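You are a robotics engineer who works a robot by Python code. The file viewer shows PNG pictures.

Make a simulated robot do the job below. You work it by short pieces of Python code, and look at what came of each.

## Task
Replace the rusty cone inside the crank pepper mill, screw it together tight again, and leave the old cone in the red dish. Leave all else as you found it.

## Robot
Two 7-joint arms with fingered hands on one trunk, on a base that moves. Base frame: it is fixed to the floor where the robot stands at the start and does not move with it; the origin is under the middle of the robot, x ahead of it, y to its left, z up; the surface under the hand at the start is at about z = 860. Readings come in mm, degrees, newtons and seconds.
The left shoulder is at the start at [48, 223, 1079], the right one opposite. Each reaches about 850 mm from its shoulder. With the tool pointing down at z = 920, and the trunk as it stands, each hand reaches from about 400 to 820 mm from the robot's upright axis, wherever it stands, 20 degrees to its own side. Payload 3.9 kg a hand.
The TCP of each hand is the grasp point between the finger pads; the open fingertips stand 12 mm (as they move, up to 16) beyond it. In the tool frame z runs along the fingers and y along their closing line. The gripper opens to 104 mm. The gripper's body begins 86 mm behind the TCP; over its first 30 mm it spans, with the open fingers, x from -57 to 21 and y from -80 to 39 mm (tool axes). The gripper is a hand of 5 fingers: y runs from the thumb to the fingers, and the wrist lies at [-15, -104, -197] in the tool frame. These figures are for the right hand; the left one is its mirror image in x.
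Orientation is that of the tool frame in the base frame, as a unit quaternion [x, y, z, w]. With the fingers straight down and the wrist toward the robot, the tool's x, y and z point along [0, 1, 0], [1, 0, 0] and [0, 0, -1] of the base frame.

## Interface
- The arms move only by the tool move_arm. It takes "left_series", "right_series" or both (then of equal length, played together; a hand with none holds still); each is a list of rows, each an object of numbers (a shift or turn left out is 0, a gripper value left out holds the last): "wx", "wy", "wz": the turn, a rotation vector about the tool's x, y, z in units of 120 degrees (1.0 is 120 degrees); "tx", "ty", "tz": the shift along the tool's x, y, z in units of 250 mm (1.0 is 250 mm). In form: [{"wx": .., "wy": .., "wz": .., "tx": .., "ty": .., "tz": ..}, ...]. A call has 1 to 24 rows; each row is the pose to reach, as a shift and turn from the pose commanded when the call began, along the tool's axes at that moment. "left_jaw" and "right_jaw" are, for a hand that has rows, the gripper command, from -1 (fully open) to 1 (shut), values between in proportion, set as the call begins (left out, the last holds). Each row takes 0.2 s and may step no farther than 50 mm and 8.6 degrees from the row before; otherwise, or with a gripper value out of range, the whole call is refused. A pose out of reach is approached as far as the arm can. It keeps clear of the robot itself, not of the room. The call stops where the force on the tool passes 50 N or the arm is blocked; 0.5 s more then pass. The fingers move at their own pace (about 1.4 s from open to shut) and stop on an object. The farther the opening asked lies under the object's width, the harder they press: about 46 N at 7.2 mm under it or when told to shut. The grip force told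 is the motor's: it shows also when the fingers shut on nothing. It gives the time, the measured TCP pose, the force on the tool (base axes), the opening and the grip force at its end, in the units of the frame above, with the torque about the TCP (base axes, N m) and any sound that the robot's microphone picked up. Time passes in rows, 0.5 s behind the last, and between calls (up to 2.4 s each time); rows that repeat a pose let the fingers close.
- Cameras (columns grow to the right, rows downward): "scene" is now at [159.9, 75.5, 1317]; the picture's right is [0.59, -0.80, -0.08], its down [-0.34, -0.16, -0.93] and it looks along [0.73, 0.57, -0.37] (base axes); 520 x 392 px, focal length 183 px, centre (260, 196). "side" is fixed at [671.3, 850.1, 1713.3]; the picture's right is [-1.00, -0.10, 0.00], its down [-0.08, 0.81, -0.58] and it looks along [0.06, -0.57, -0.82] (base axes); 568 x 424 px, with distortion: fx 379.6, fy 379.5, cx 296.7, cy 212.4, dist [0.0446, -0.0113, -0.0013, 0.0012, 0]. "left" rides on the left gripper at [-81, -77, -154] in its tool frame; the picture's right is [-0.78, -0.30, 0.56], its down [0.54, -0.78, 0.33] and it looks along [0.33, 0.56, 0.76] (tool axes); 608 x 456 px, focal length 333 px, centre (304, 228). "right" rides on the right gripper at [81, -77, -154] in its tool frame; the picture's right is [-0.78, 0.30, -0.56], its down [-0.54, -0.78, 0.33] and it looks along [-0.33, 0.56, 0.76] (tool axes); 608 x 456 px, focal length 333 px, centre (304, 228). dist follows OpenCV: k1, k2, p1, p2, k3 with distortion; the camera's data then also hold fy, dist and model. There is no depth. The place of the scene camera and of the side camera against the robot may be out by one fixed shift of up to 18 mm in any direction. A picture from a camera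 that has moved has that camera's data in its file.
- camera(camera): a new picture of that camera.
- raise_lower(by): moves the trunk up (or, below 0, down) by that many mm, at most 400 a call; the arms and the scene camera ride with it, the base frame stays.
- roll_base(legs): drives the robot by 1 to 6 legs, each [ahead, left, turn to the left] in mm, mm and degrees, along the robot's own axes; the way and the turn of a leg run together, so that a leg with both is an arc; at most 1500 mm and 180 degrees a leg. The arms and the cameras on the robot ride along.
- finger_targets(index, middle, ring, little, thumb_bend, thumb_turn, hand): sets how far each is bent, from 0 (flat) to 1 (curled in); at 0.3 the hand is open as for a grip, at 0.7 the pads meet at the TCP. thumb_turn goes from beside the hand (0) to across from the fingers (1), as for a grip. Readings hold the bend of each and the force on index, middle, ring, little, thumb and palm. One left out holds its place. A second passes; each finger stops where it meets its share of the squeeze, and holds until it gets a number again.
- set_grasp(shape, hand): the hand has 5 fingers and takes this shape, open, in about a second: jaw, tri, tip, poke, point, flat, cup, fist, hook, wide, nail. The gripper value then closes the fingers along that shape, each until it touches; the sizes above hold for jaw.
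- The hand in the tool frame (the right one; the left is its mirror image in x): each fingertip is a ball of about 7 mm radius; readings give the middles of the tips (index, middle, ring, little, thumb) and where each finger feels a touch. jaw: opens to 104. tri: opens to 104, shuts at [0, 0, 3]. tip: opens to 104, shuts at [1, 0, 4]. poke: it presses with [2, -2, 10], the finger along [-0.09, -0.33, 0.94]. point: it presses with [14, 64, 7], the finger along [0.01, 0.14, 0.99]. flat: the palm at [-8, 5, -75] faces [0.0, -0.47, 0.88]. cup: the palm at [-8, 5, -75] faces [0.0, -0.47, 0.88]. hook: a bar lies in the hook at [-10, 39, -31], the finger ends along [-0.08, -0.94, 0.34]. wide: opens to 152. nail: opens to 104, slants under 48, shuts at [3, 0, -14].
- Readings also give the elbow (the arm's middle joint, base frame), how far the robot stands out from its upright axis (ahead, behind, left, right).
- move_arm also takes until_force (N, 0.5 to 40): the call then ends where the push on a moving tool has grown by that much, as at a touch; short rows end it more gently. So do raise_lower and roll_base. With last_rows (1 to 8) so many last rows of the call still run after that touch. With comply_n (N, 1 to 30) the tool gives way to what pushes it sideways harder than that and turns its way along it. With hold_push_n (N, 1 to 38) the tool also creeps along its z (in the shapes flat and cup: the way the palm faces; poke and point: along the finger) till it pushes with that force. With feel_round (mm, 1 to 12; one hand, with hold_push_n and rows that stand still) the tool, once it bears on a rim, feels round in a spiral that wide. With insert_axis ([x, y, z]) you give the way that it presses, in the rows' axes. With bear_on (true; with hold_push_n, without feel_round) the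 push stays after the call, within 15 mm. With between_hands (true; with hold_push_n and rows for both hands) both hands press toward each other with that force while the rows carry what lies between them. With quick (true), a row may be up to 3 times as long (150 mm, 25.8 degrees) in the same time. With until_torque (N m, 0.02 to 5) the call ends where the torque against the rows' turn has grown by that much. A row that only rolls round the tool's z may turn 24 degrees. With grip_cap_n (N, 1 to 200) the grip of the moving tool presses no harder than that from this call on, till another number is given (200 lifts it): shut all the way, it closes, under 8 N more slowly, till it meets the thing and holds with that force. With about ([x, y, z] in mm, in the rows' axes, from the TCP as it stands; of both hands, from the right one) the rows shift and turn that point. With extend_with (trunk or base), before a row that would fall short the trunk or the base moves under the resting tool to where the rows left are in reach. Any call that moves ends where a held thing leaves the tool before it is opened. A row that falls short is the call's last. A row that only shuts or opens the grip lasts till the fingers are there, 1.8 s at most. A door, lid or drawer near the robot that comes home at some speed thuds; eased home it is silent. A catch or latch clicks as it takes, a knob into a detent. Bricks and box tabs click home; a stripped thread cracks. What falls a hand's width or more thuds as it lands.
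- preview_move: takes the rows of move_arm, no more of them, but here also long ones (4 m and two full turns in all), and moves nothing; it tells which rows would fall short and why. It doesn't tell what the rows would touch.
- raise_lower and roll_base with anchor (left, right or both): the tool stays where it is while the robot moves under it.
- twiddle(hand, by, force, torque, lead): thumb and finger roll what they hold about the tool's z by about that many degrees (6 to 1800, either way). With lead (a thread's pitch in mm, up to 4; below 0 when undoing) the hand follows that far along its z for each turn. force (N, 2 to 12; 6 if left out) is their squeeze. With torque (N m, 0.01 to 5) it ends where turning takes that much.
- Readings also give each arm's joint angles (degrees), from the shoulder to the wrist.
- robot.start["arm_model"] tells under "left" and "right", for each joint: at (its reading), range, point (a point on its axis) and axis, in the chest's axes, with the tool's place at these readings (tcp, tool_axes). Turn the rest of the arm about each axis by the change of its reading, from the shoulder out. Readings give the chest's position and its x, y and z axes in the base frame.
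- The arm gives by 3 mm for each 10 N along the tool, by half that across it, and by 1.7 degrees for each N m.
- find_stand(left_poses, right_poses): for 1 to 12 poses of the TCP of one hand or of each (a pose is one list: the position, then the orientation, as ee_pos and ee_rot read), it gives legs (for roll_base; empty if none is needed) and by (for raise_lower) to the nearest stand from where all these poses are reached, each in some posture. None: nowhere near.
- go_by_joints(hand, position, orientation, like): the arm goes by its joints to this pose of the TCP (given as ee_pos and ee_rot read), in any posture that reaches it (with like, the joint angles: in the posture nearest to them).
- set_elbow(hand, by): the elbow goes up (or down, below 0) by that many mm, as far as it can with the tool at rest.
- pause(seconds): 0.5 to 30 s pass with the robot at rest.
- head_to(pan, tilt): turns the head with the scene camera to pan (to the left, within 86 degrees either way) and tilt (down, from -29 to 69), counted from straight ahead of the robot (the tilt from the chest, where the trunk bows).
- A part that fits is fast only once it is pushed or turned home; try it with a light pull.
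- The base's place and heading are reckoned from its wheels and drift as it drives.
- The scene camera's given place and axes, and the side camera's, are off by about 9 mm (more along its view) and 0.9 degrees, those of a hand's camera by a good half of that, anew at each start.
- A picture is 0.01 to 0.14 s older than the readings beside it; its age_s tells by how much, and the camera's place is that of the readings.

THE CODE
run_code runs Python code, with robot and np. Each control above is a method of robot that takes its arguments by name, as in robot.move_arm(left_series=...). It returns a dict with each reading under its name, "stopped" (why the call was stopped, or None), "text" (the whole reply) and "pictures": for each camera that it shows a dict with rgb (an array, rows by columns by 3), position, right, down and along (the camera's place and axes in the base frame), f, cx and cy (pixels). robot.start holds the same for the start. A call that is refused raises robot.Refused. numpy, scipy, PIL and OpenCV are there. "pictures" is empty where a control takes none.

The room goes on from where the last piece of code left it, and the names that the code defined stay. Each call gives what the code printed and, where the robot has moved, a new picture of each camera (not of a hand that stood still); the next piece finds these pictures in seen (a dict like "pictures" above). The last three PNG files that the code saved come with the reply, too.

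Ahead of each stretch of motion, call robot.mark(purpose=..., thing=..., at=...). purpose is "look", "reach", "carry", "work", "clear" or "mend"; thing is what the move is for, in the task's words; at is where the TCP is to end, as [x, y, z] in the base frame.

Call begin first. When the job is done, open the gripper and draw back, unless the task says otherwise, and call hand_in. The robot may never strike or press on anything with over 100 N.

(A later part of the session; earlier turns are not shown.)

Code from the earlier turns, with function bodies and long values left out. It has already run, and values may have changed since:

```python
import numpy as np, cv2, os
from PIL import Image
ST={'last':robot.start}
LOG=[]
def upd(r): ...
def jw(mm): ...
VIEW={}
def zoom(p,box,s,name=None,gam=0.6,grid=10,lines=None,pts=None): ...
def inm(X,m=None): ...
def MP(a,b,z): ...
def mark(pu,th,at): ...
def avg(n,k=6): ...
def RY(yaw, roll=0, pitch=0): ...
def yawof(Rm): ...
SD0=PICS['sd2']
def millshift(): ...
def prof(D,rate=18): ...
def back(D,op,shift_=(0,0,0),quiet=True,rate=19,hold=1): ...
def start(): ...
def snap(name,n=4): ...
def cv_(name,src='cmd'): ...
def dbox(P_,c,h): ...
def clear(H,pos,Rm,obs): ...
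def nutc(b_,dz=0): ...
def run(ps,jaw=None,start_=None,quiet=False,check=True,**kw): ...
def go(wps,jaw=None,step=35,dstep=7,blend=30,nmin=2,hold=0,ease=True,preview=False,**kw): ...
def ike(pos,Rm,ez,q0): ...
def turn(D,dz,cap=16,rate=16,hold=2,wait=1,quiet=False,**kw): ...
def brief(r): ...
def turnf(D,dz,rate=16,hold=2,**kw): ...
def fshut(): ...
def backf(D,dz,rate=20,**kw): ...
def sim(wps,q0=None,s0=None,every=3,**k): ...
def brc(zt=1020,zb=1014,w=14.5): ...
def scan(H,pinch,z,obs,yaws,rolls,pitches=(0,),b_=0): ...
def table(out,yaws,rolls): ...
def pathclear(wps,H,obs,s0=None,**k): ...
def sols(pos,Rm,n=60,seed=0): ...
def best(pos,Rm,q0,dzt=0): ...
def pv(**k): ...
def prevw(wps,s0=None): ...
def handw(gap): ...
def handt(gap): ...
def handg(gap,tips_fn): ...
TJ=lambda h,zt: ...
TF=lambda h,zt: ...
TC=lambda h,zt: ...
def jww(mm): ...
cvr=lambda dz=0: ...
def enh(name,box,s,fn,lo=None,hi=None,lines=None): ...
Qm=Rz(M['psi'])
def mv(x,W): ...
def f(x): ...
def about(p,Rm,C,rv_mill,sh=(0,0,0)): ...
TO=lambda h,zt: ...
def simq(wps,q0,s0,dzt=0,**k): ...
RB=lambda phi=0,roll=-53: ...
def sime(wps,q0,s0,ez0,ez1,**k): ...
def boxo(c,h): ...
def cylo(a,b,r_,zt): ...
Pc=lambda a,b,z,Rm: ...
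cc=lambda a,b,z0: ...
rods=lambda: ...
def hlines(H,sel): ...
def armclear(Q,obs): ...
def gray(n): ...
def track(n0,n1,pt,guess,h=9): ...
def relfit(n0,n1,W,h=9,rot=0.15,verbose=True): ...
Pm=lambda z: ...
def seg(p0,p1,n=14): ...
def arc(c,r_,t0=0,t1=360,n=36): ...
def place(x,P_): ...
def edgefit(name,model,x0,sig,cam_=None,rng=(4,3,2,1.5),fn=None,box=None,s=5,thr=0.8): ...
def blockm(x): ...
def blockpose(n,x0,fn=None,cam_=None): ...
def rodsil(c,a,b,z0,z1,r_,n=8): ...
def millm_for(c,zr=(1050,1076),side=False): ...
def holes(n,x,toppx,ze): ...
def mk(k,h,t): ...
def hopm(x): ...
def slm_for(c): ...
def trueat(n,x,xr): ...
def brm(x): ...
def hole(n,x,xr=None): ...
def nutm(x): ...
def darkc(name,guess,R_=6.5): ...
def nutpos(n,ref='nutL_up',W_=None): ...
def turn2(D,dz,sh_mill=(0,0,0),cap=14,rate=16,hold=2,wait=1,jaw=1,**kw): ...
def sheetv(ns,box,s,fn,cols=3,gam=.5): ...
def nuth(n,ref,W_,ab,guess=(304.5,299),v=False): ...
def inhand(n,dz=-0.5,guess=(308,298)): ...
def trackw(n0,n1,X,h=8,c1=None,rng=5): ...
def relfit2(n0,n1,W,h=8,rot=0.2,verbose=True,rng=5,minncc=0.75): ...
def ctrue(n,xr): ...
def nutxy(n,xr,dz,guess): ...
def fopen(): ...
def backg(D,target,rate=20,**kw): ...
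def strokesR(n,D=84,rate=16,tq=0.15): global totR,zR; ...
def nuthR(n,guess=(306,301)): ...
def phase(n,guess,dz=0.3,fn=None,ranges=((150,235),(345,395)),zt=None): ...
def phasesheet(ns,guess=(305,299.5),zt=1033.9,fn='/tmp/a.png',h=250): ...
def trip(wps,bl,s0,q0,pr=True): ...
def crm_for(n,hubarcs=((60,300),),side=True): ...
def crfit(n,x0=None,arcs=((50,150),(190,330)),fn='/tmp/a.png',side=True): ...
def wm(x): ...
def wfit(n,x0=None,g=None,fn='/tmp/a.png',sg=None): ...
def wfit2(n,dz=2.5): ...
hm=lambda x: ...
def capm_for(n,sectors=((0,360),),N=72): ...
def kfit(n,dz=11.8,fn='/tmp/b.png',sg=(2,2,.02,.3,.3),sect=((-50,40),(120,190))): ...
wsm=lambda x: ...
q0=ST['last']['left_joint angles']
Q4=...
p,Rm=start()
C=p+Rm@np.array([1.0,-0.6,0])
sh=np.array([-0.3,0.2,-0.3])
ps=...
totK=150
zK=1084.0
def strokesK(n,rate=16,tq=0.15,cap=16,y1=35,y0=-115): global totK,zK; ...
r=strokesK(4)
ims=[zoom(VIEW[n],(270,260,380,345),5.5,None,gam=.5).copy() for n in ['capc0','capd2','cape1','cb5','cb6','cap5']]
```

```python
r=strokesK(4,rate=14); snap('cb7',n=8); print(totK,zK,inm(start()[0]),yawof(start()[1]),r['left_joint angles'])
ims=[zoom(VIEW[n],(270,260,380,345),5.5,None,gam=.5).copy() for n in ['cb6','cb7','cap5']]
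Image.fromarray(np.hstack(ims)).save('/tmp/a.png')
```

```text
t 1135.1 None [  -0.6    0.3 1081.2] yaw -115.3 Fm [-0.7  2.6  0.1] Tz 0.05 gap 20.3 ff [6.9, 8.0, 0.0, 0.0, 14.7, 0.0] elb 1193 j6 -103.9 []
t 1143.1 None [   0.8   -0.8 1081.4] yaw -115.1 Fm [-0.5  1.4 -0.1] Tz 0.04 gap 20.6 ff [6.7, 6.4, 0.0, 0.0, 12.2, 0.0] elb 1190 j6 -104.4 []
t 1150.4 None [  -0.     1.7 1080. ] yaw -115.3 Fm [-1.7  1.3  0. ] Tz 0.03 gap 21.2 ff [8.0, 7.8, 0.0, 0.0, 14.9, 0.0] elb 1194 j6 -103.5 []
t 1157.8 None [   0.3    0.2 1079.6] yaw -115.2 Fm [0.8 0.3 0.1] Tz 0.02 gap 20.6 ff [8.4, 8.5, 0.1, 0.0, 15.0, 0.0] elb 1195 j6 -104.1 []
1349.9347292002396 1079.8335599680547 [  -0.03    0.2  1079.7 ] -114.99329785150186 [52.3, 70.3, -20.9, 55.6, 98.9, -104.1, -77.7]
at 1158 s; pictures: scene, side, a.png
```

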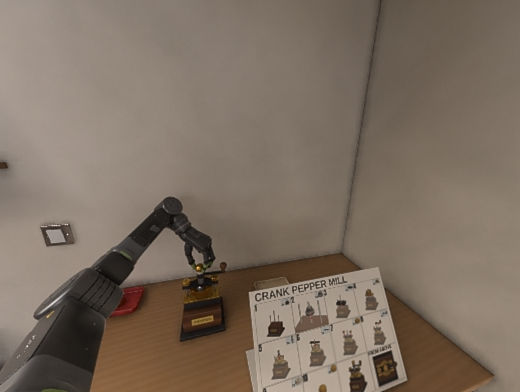

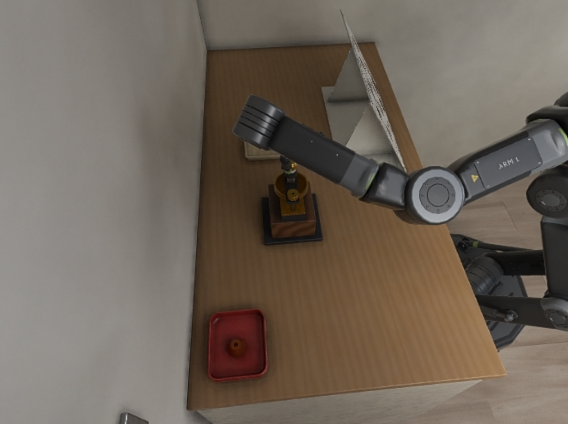

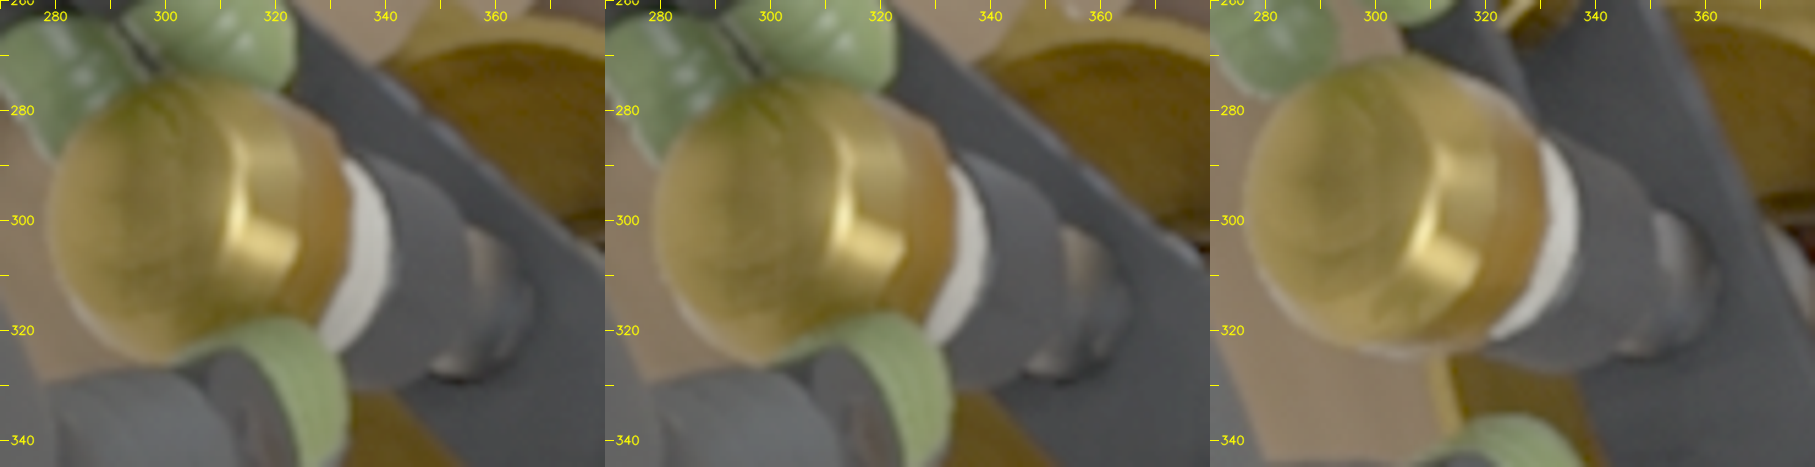

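```python
r=strokesK(1,rate=8,tq=0.16,cap=20); snap('cb8',n=8); print(totK,inm(start()[0]),yawof(start()[1]),r['left_wrist_torque'])
ims=[zoom(VIEW[n],(270,260,380,345),5.5,None,gam=.5).copy() for n in ['cb7','cb8','cap5']]
Image.fromarray(np.hstack(ims)).save('/tmp/a.png')
```

```text
t 1165.3 stopped in row 14 (left hand): the torque grew by the amount asked; the commanded pose is now the measured one [   0.7    0.4 1079.2] yaw -56.5 Fm [2.3 0.3 0.3] Tz 0.19 gap 19.7 ff [10.3, 13.3, 0.1, 0.0, 20.1, 0.0] elb 1317 j6 -44.9 []
1441.7446764569786 [   0.68    0.15 1079.7 ] -56.8105211457422 [-0.03, -0.01, 0.19]
at 1165 s; pictures: scene, left, side, a.png
```

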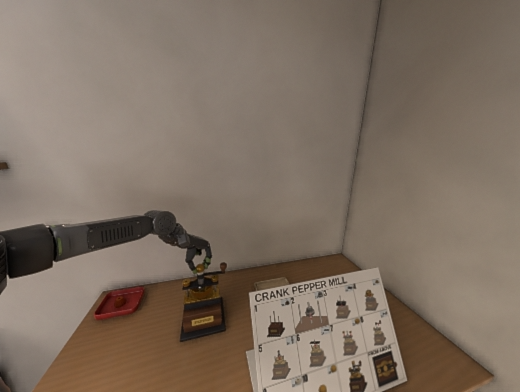

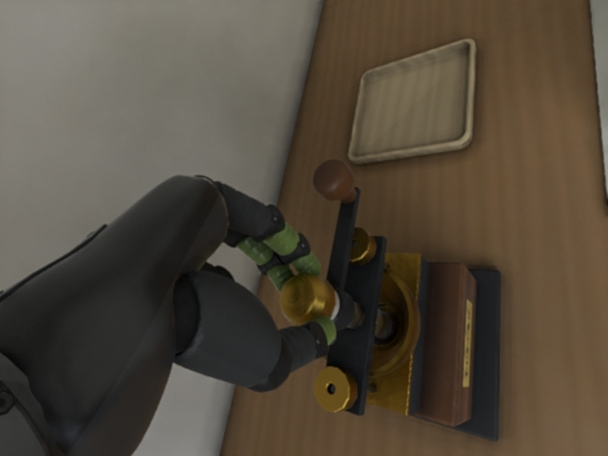

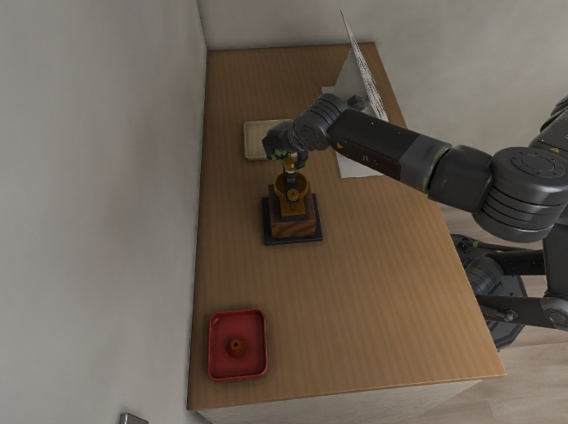

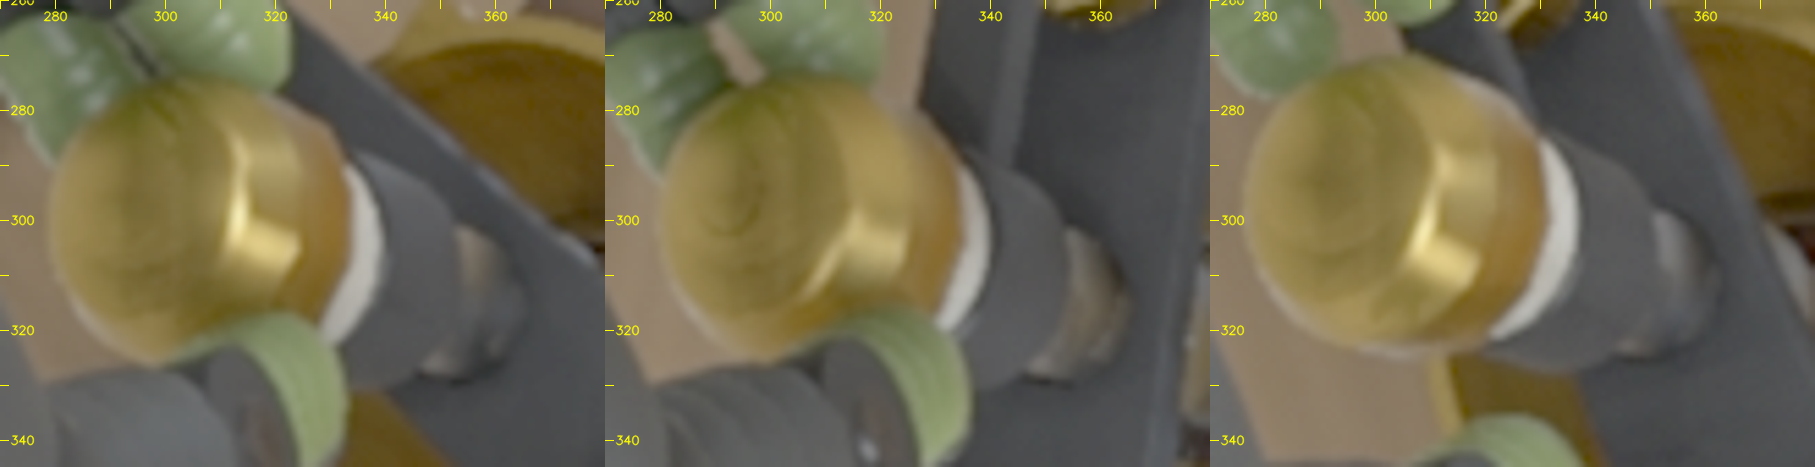

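```python
y0=yawof(start()[1])
rows=[dict(wz=d/120) for d in (1.5,3.5,5.5,7.5,9.5,11.5,13.5,13.5)]
r=upd(robot.move_arm(left_series=rows,until_torque=0.07)); brief(r); print(y0-yawof(start()[1]),r['left_wrist_torque'],[r['left_fingertips'][i] for i in (0,1,4)])
snap('cb9',n=8); millshift()
ims=[zoom(VIEW[n],(270,160,420,345),5,None,gam=.5).copy() for n in ['cb8','cb9']]
Image.fromarray(np.hstack(ims)).save('/tmp/a.png')
print([l for r_ in LOG[-25:] for l in r_['text'].split('\n') if not l.startswith(('time','left_','right_','trunk travel','robot x','stands out','chest','head pan','left joints allow'))])
```

```text
t 1166.8 stopped in row 4 (left hand): the torque grew by the amount asked; the commanded pose is now the measured one [   0.3    0.2 1079.4] yaw -62.2 Fm [-0.3 -1.8  0.3] Tz 0.22 gap 19.6 ff [10.2, 12.7, 0.0, 0.0, 20.9, 0.1] elb 1308 j6 -48.8 []
5.684233568350393 [-0.02, -0.05, 0.22] [[-8.6, 17.5, 3.1], [8.5, 16.5, 3.2], [-1.5, -19.1, 3.1]]
mill shift px [-0.01 -0.05  1.  ] [-0.01  0.03  1.  ]
["stopped in row 10 (left hand): the force on the tool changed by as much as was asked; the commanded pose now lies on the row's line, as far along as the tool got", 'stopped in row 14 (left hand): the torque grew by the amount asked; the commanded pose is now the measured one', 'stopped in row 4 (left hand): the torque grew by the amount asked; the commanded pose is now the measured one']
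at 1167 s; pictures: scene, left, side, a.png
```

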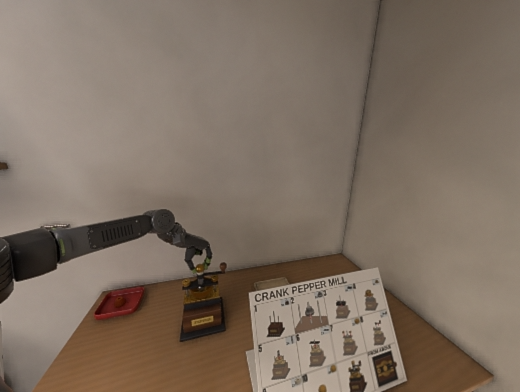

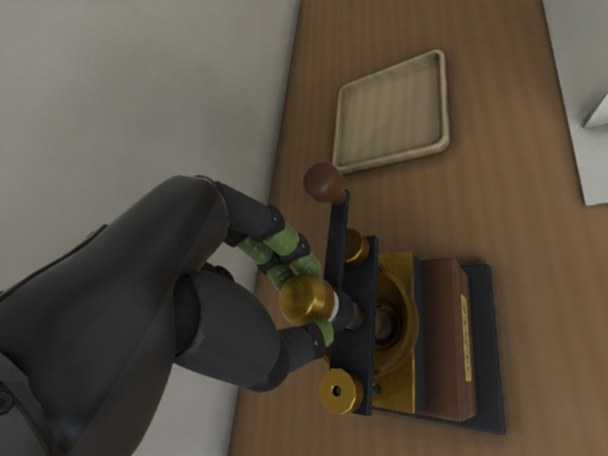

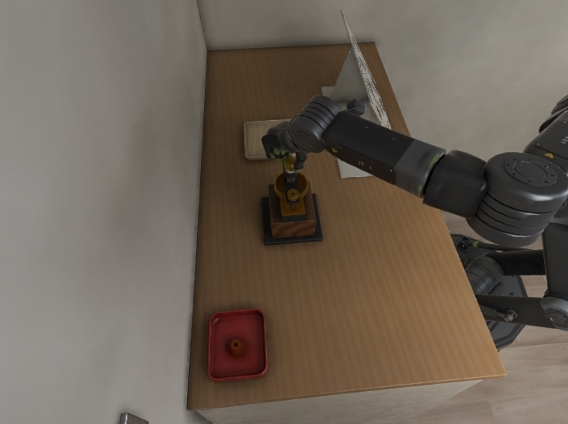

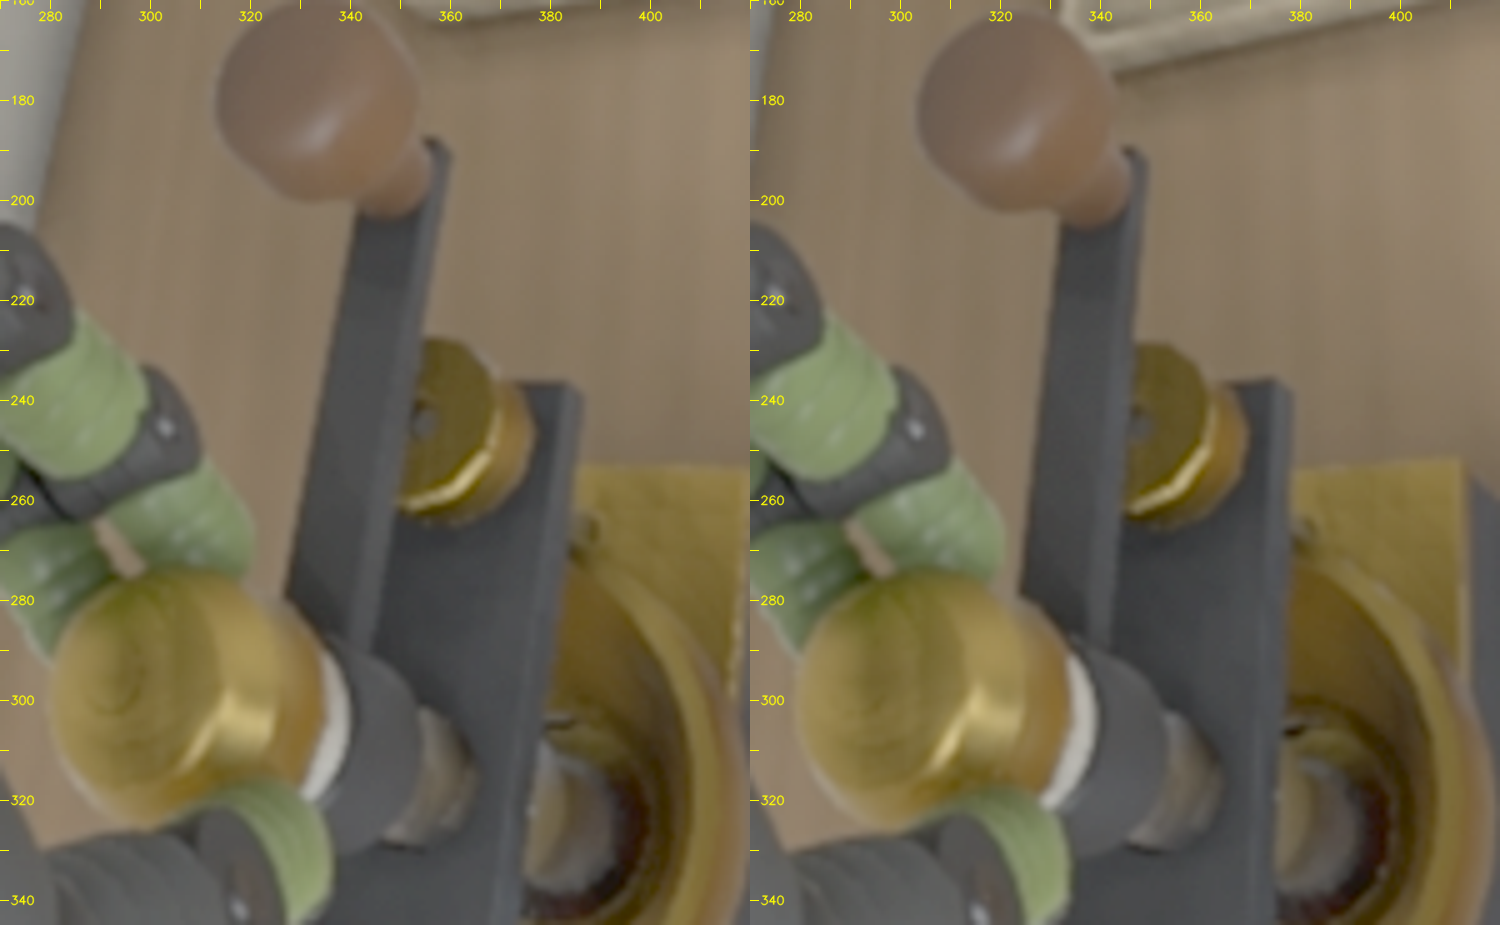

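```python
p,Rm=start(); print(inm(p),yawof(Rm))
q0=ST['last']['left_joint angles']
pm=inm(p)
for name,wps in {
 'A':[(MP(pm[0],pm[1],1135),RY(-62)),(MP(-110,110,1165),RY(-25))],
 'B':[(MP(pm[0],pm[1],1135),RY(-62)),(MP(-140,60,1165),RY(-40))],
 'C':[(MP(pm[0],pm[1],1135),RY(-62)),(MP(-90,130,1160),RY(0))],
 'D':[(MP(pm[0],pm[1],1135),RY(-62)),(MP(-100,130,1160),RY(-45))]}.items():
    print(name); trip(wps,20,start(),q0)
    go(wps,blend=20,preview=True)
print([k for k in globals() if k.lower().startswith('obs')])
```

```text
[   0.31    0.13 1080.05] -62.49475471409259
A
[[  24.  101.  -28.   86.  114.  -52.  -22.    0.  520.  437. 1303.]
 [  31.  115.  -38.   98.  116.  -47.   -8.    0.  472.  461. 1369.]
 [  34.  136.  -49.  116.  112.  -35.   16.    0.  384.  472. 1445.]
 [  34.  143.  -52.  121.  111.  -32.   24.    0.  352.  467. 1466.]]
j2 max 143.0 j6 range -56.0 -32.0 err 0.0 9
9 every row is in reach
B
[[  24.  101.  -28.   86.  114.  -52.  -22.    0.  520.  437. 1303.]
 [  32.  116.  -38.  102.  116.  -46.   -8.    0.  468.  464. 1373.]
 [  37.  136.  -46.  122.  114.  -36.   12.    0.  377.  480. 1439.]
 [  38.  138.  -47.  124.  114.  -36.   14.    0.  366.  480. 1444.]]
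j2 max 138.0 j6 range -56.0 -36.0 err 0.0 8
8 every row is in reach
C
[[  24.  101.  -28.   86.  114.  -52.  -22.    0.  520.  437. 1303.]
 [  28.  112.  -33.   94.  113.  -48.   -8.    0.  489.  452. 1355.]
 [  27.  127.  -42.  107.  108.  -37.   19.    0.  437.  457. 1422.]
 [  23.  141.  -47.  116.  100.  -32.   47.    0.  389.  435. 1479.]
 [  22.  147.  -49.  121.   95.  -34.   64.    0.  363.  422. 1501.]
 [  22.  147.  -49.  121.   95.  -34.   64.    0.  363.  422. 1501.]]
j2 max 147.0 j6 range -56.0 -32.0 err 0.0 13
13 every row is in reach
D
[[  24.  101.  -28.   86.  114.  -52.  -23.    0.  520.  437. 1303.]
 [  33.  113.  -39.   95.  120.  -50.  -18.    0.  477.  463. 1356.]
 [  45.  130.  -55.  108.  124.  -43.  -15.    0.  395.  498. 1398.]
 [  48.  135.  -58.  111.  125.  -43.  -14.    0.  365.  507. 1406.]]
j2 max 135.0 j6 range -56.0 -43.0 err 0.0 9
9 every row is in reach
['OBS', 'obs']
at 1167 s; pictures: scene, side
```

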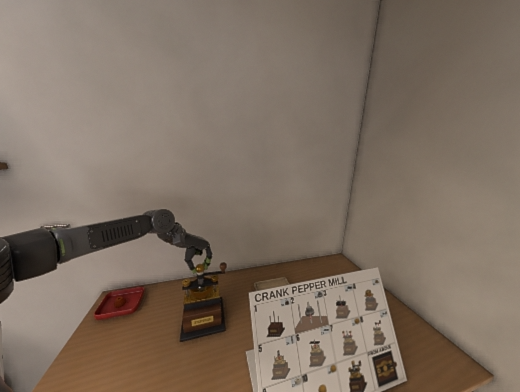

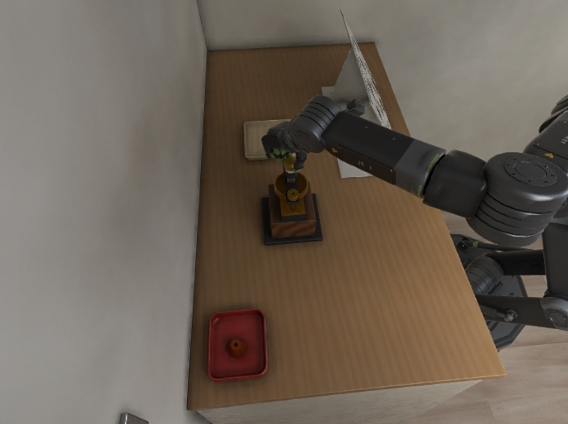

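```python
p,Rm=start(); pm=inm(p)
mark('clear','cap nut of the pepper mill',MP(-100,130,1160))
ps=[(p,Rm)]*2+[(p+[0,0,h],Rm) for h in (4,16,34,50)]
r=run(ps,jaw=jw(42),start_=(p,Rm),quiet=True); brief(r)
pic=snap('capdone')
from PIL import Image
Image.fromarray(np.clip(pic['rgb'],0,255).astype(np.uint8)).resize((1216,912),Image.LANCZOS).save('/tmp/capdone.png')
```

```text
t 1170.1 None [  -0.7   -0.1 1130.6] yaw -62.6 Fm [-1.3  0.5 -1. ] Tz 0.0 gap 42.1 ff [0.0, 0.0, 0.1, 0.0, 0.0, 0.0] elb 1311 j6 -57.6 []
at 1170 s; pictures: scene, left, side, capdone.png
```

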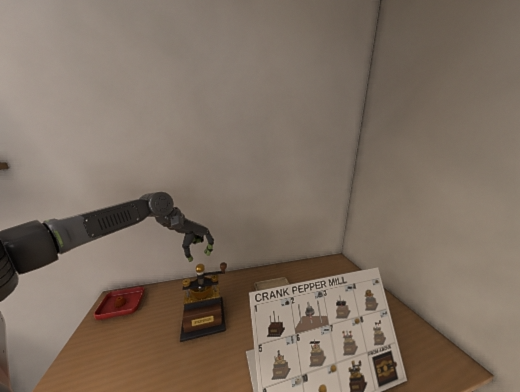

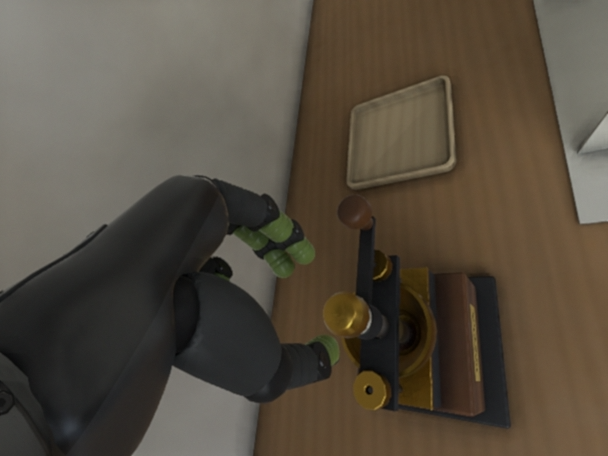

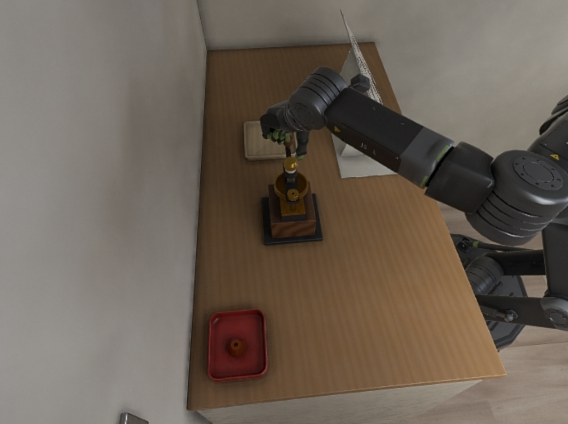

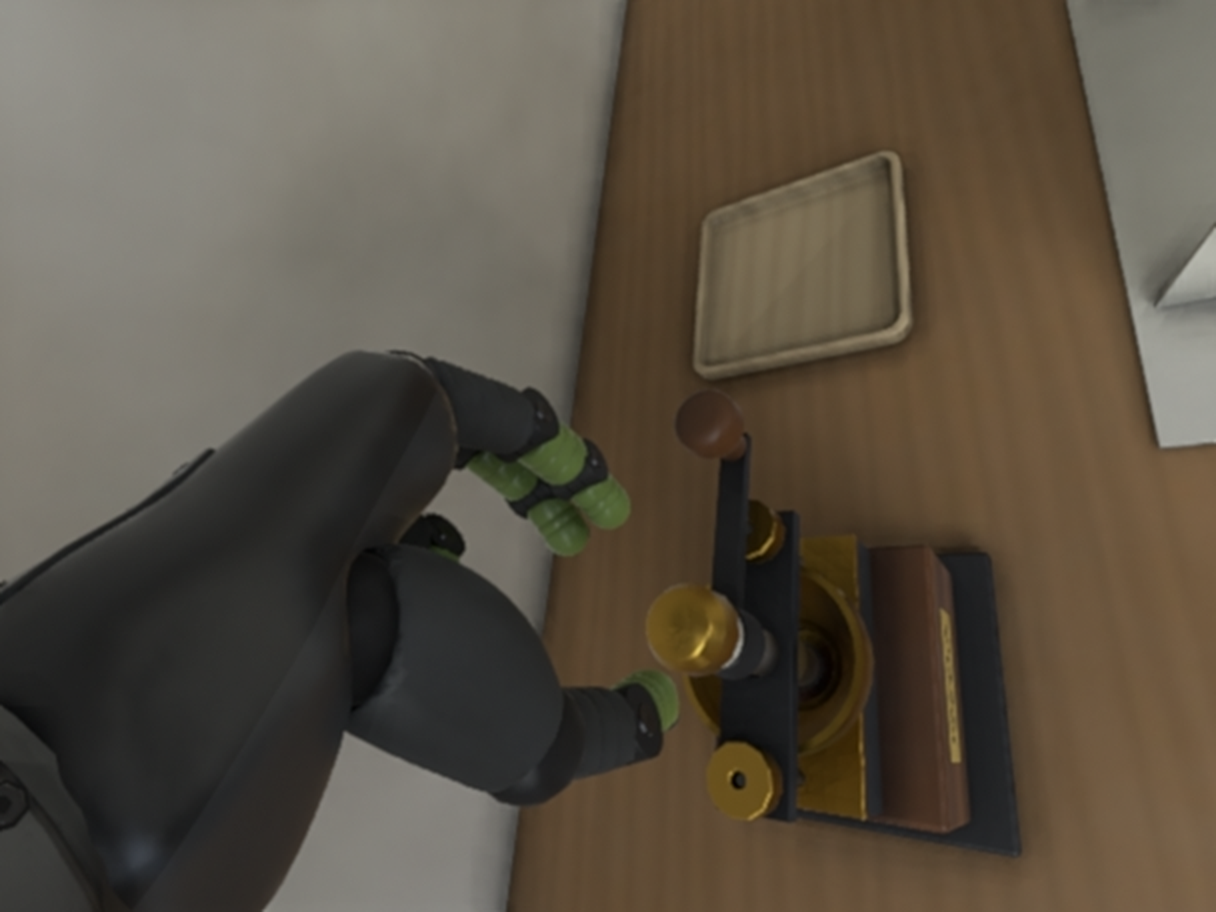

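```python
wps=[(MP(-100,130,1160),RY(-45))]
trip(wps,20,start(),ST['last']['left_joint angles'])
r=go(wps,jaw=-1,blend=20,quiet=True); brief(r)
millshift()
s=avg('side',4); c=avg('scene',4)
print(type(s),type(SD0))
def im(x):
    a=x['rgb'] if isinstance(x,dict) else x
    return Image.fromarray(np.clip(a,0,255).astype(np.uint8))
A=im(SD0);B=im(s)
W=Image.new('RGB',(1360,1600//2+400))
box=(180,20,520,420)
W=Image.new('RGB',(1360,800))
W.paste(A.crop(box).resize((680,800),Image.LANCZOS),(0,0));W.paste(B.crop(box).resize((680,800),Image.LANCZOS),(680,0)); W.save('/tmp/cmp.png')
box=(240,130,350,260)
W=Image.new('RGB',(1320,780))
W.paste(A.crop(box).resize((660,780),Image.LANCZOS),(0,0));W.paste(B.crop(box).resize((660,780),Image.LANCZOS),(660,0)); W.save('/tmp/cmp2.png')
im(c).crop((80,230,300,360)).resize((1320,780),Image.LANCZOS).save('/tmp/sc.png')
```

```text
[[  28.  105.  -29.   88.  116.  -55.  -21.    0.  507.  444. 1324.]
 [  41.  124.  -50.  103.  123.  -45.  -16.    0.  427.  487. 1386.]
 [  47.  135.  -58.  111.  125.  -42.  -14.    0.  364.  506. 1408.]
 [  47.  135.  -58.  111.  125.  -42.  -14.    0.  364.  506. 1408.]]
j2 max 135.0 j6 range -55.0 -42.0 err 0.0 7
t 1172.6 None [ -99.6  130.5 1163. ] yaw -45.0 Fm [-0.2 -0.1 -0.3] Tz -0.01 gap 95.8 ff [0.0, 0.0, 0.1, 0.0, 0.0, 0.0] elb 1406 j6 -43.0 []
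mill shift px [-0.04 -0.03  1.  ] [-0.01  0.08  1.  ]
<class 'dict'> <class 'dict'>
at 1173 s; pictures: scene, left, side, cmp.png, cmp2.png, sc.png
```

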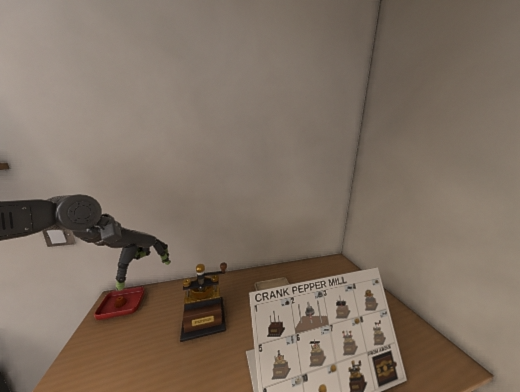

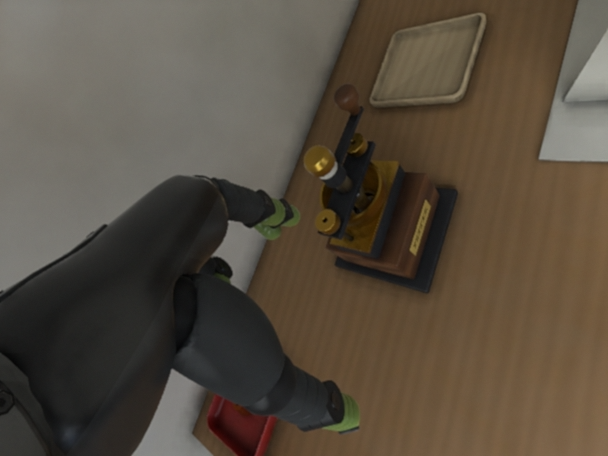

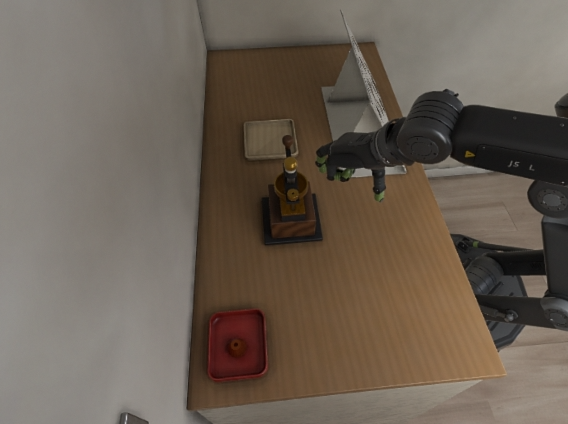

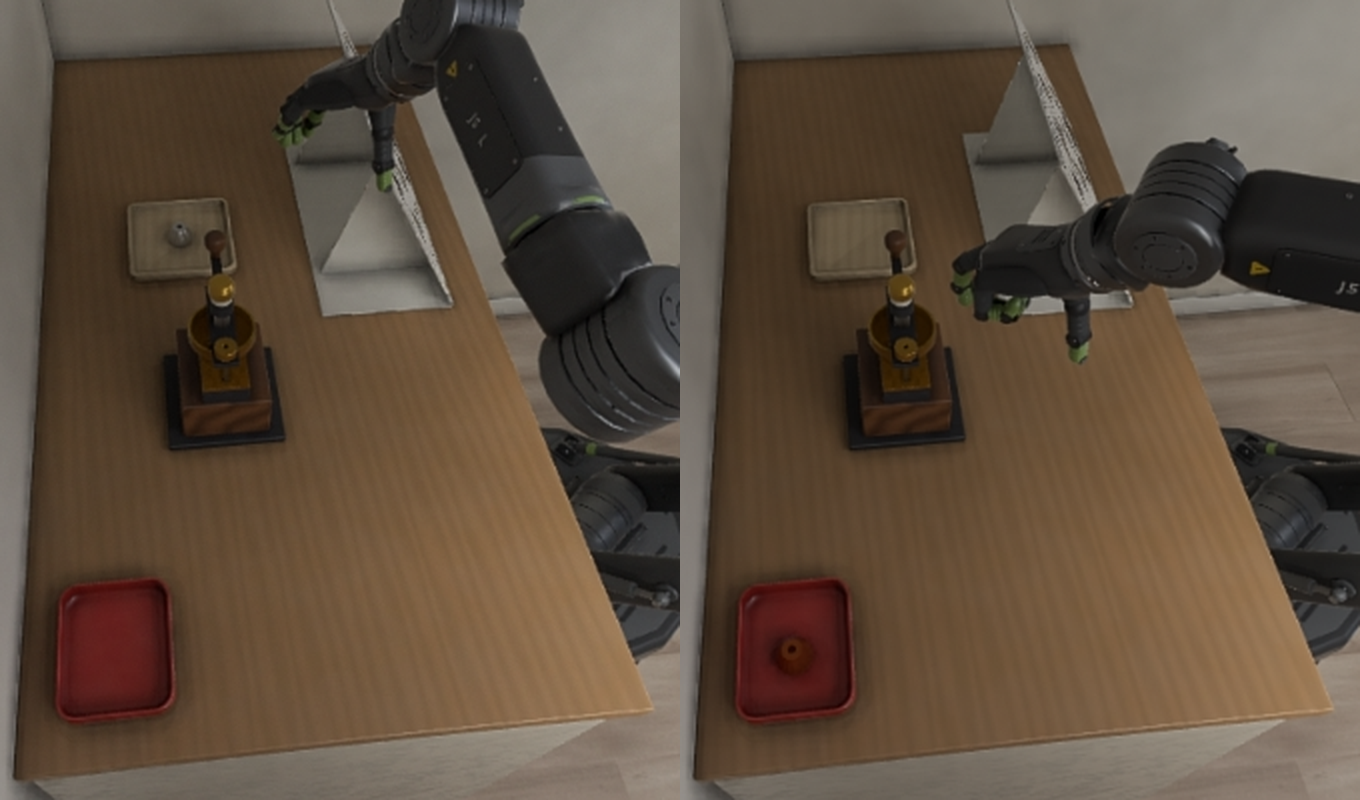

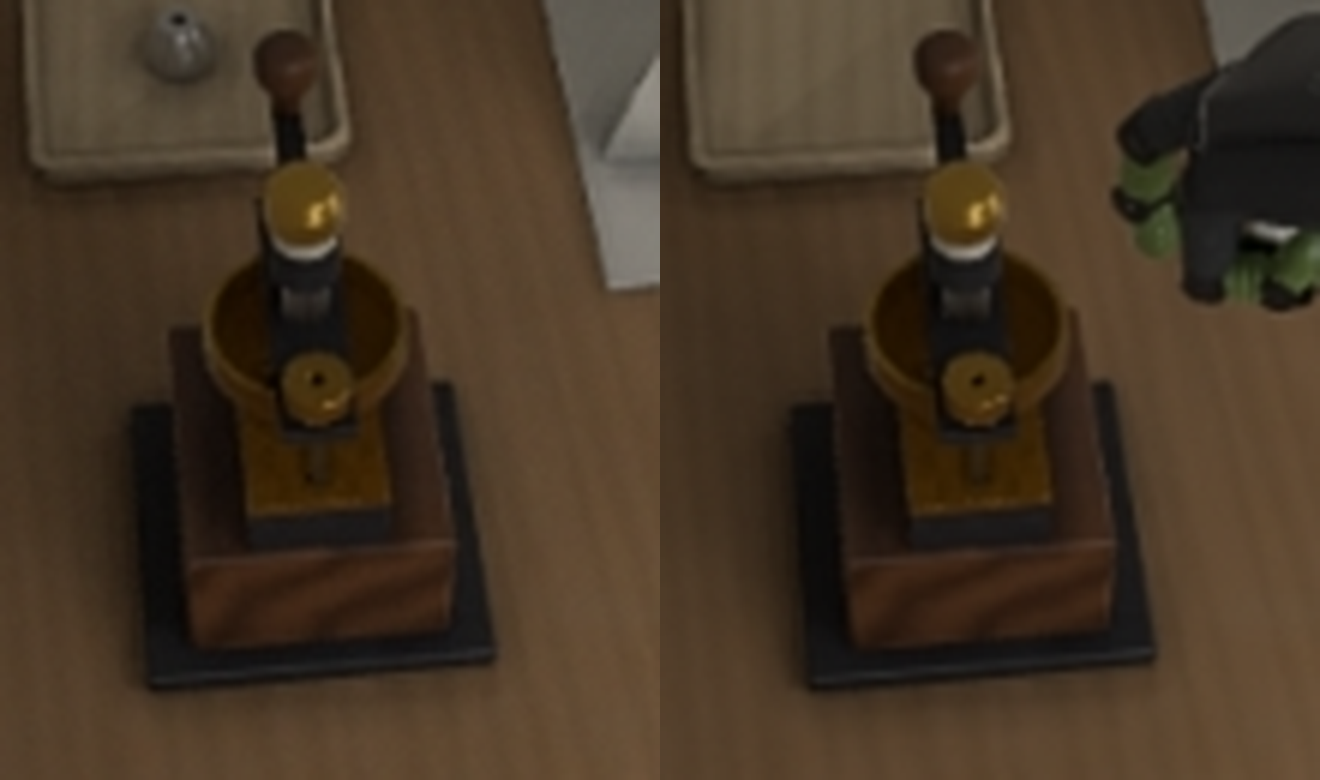

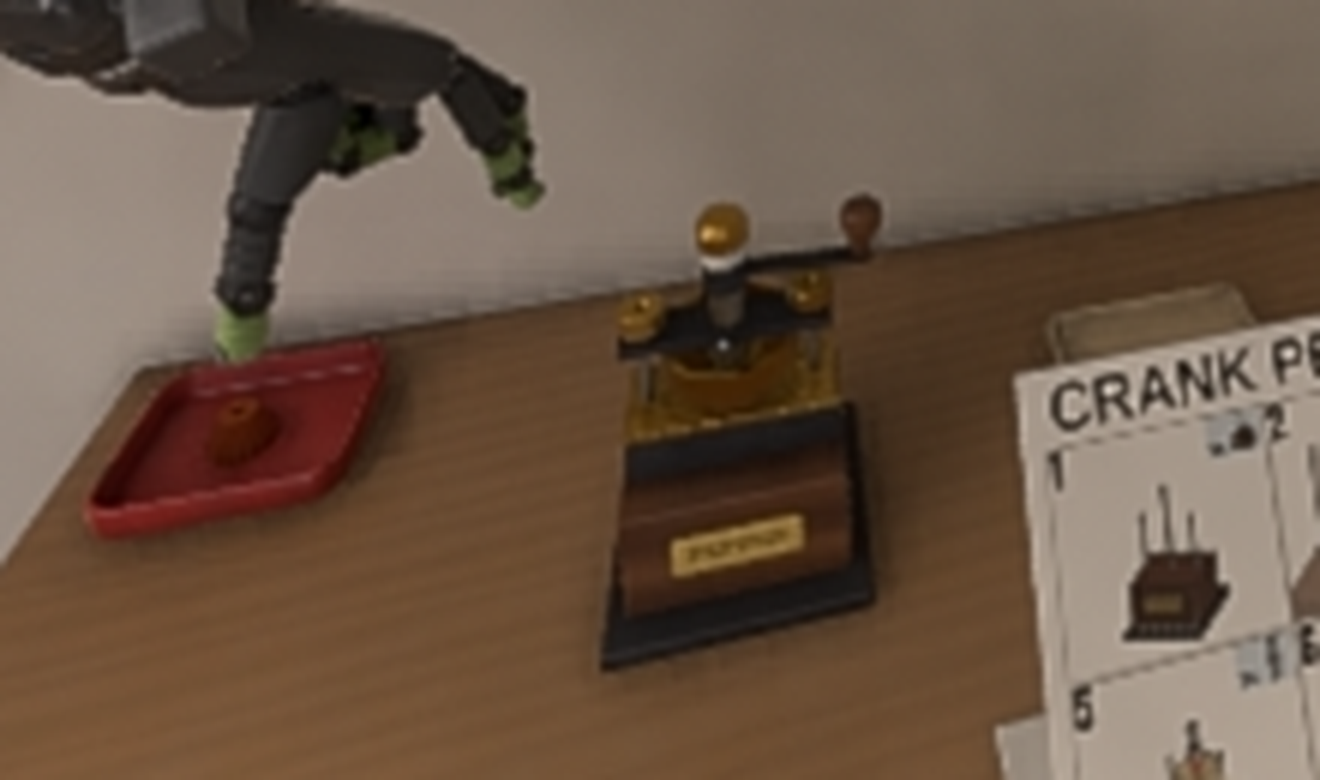

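Request:
hand_in()

```text
Handed in.
```

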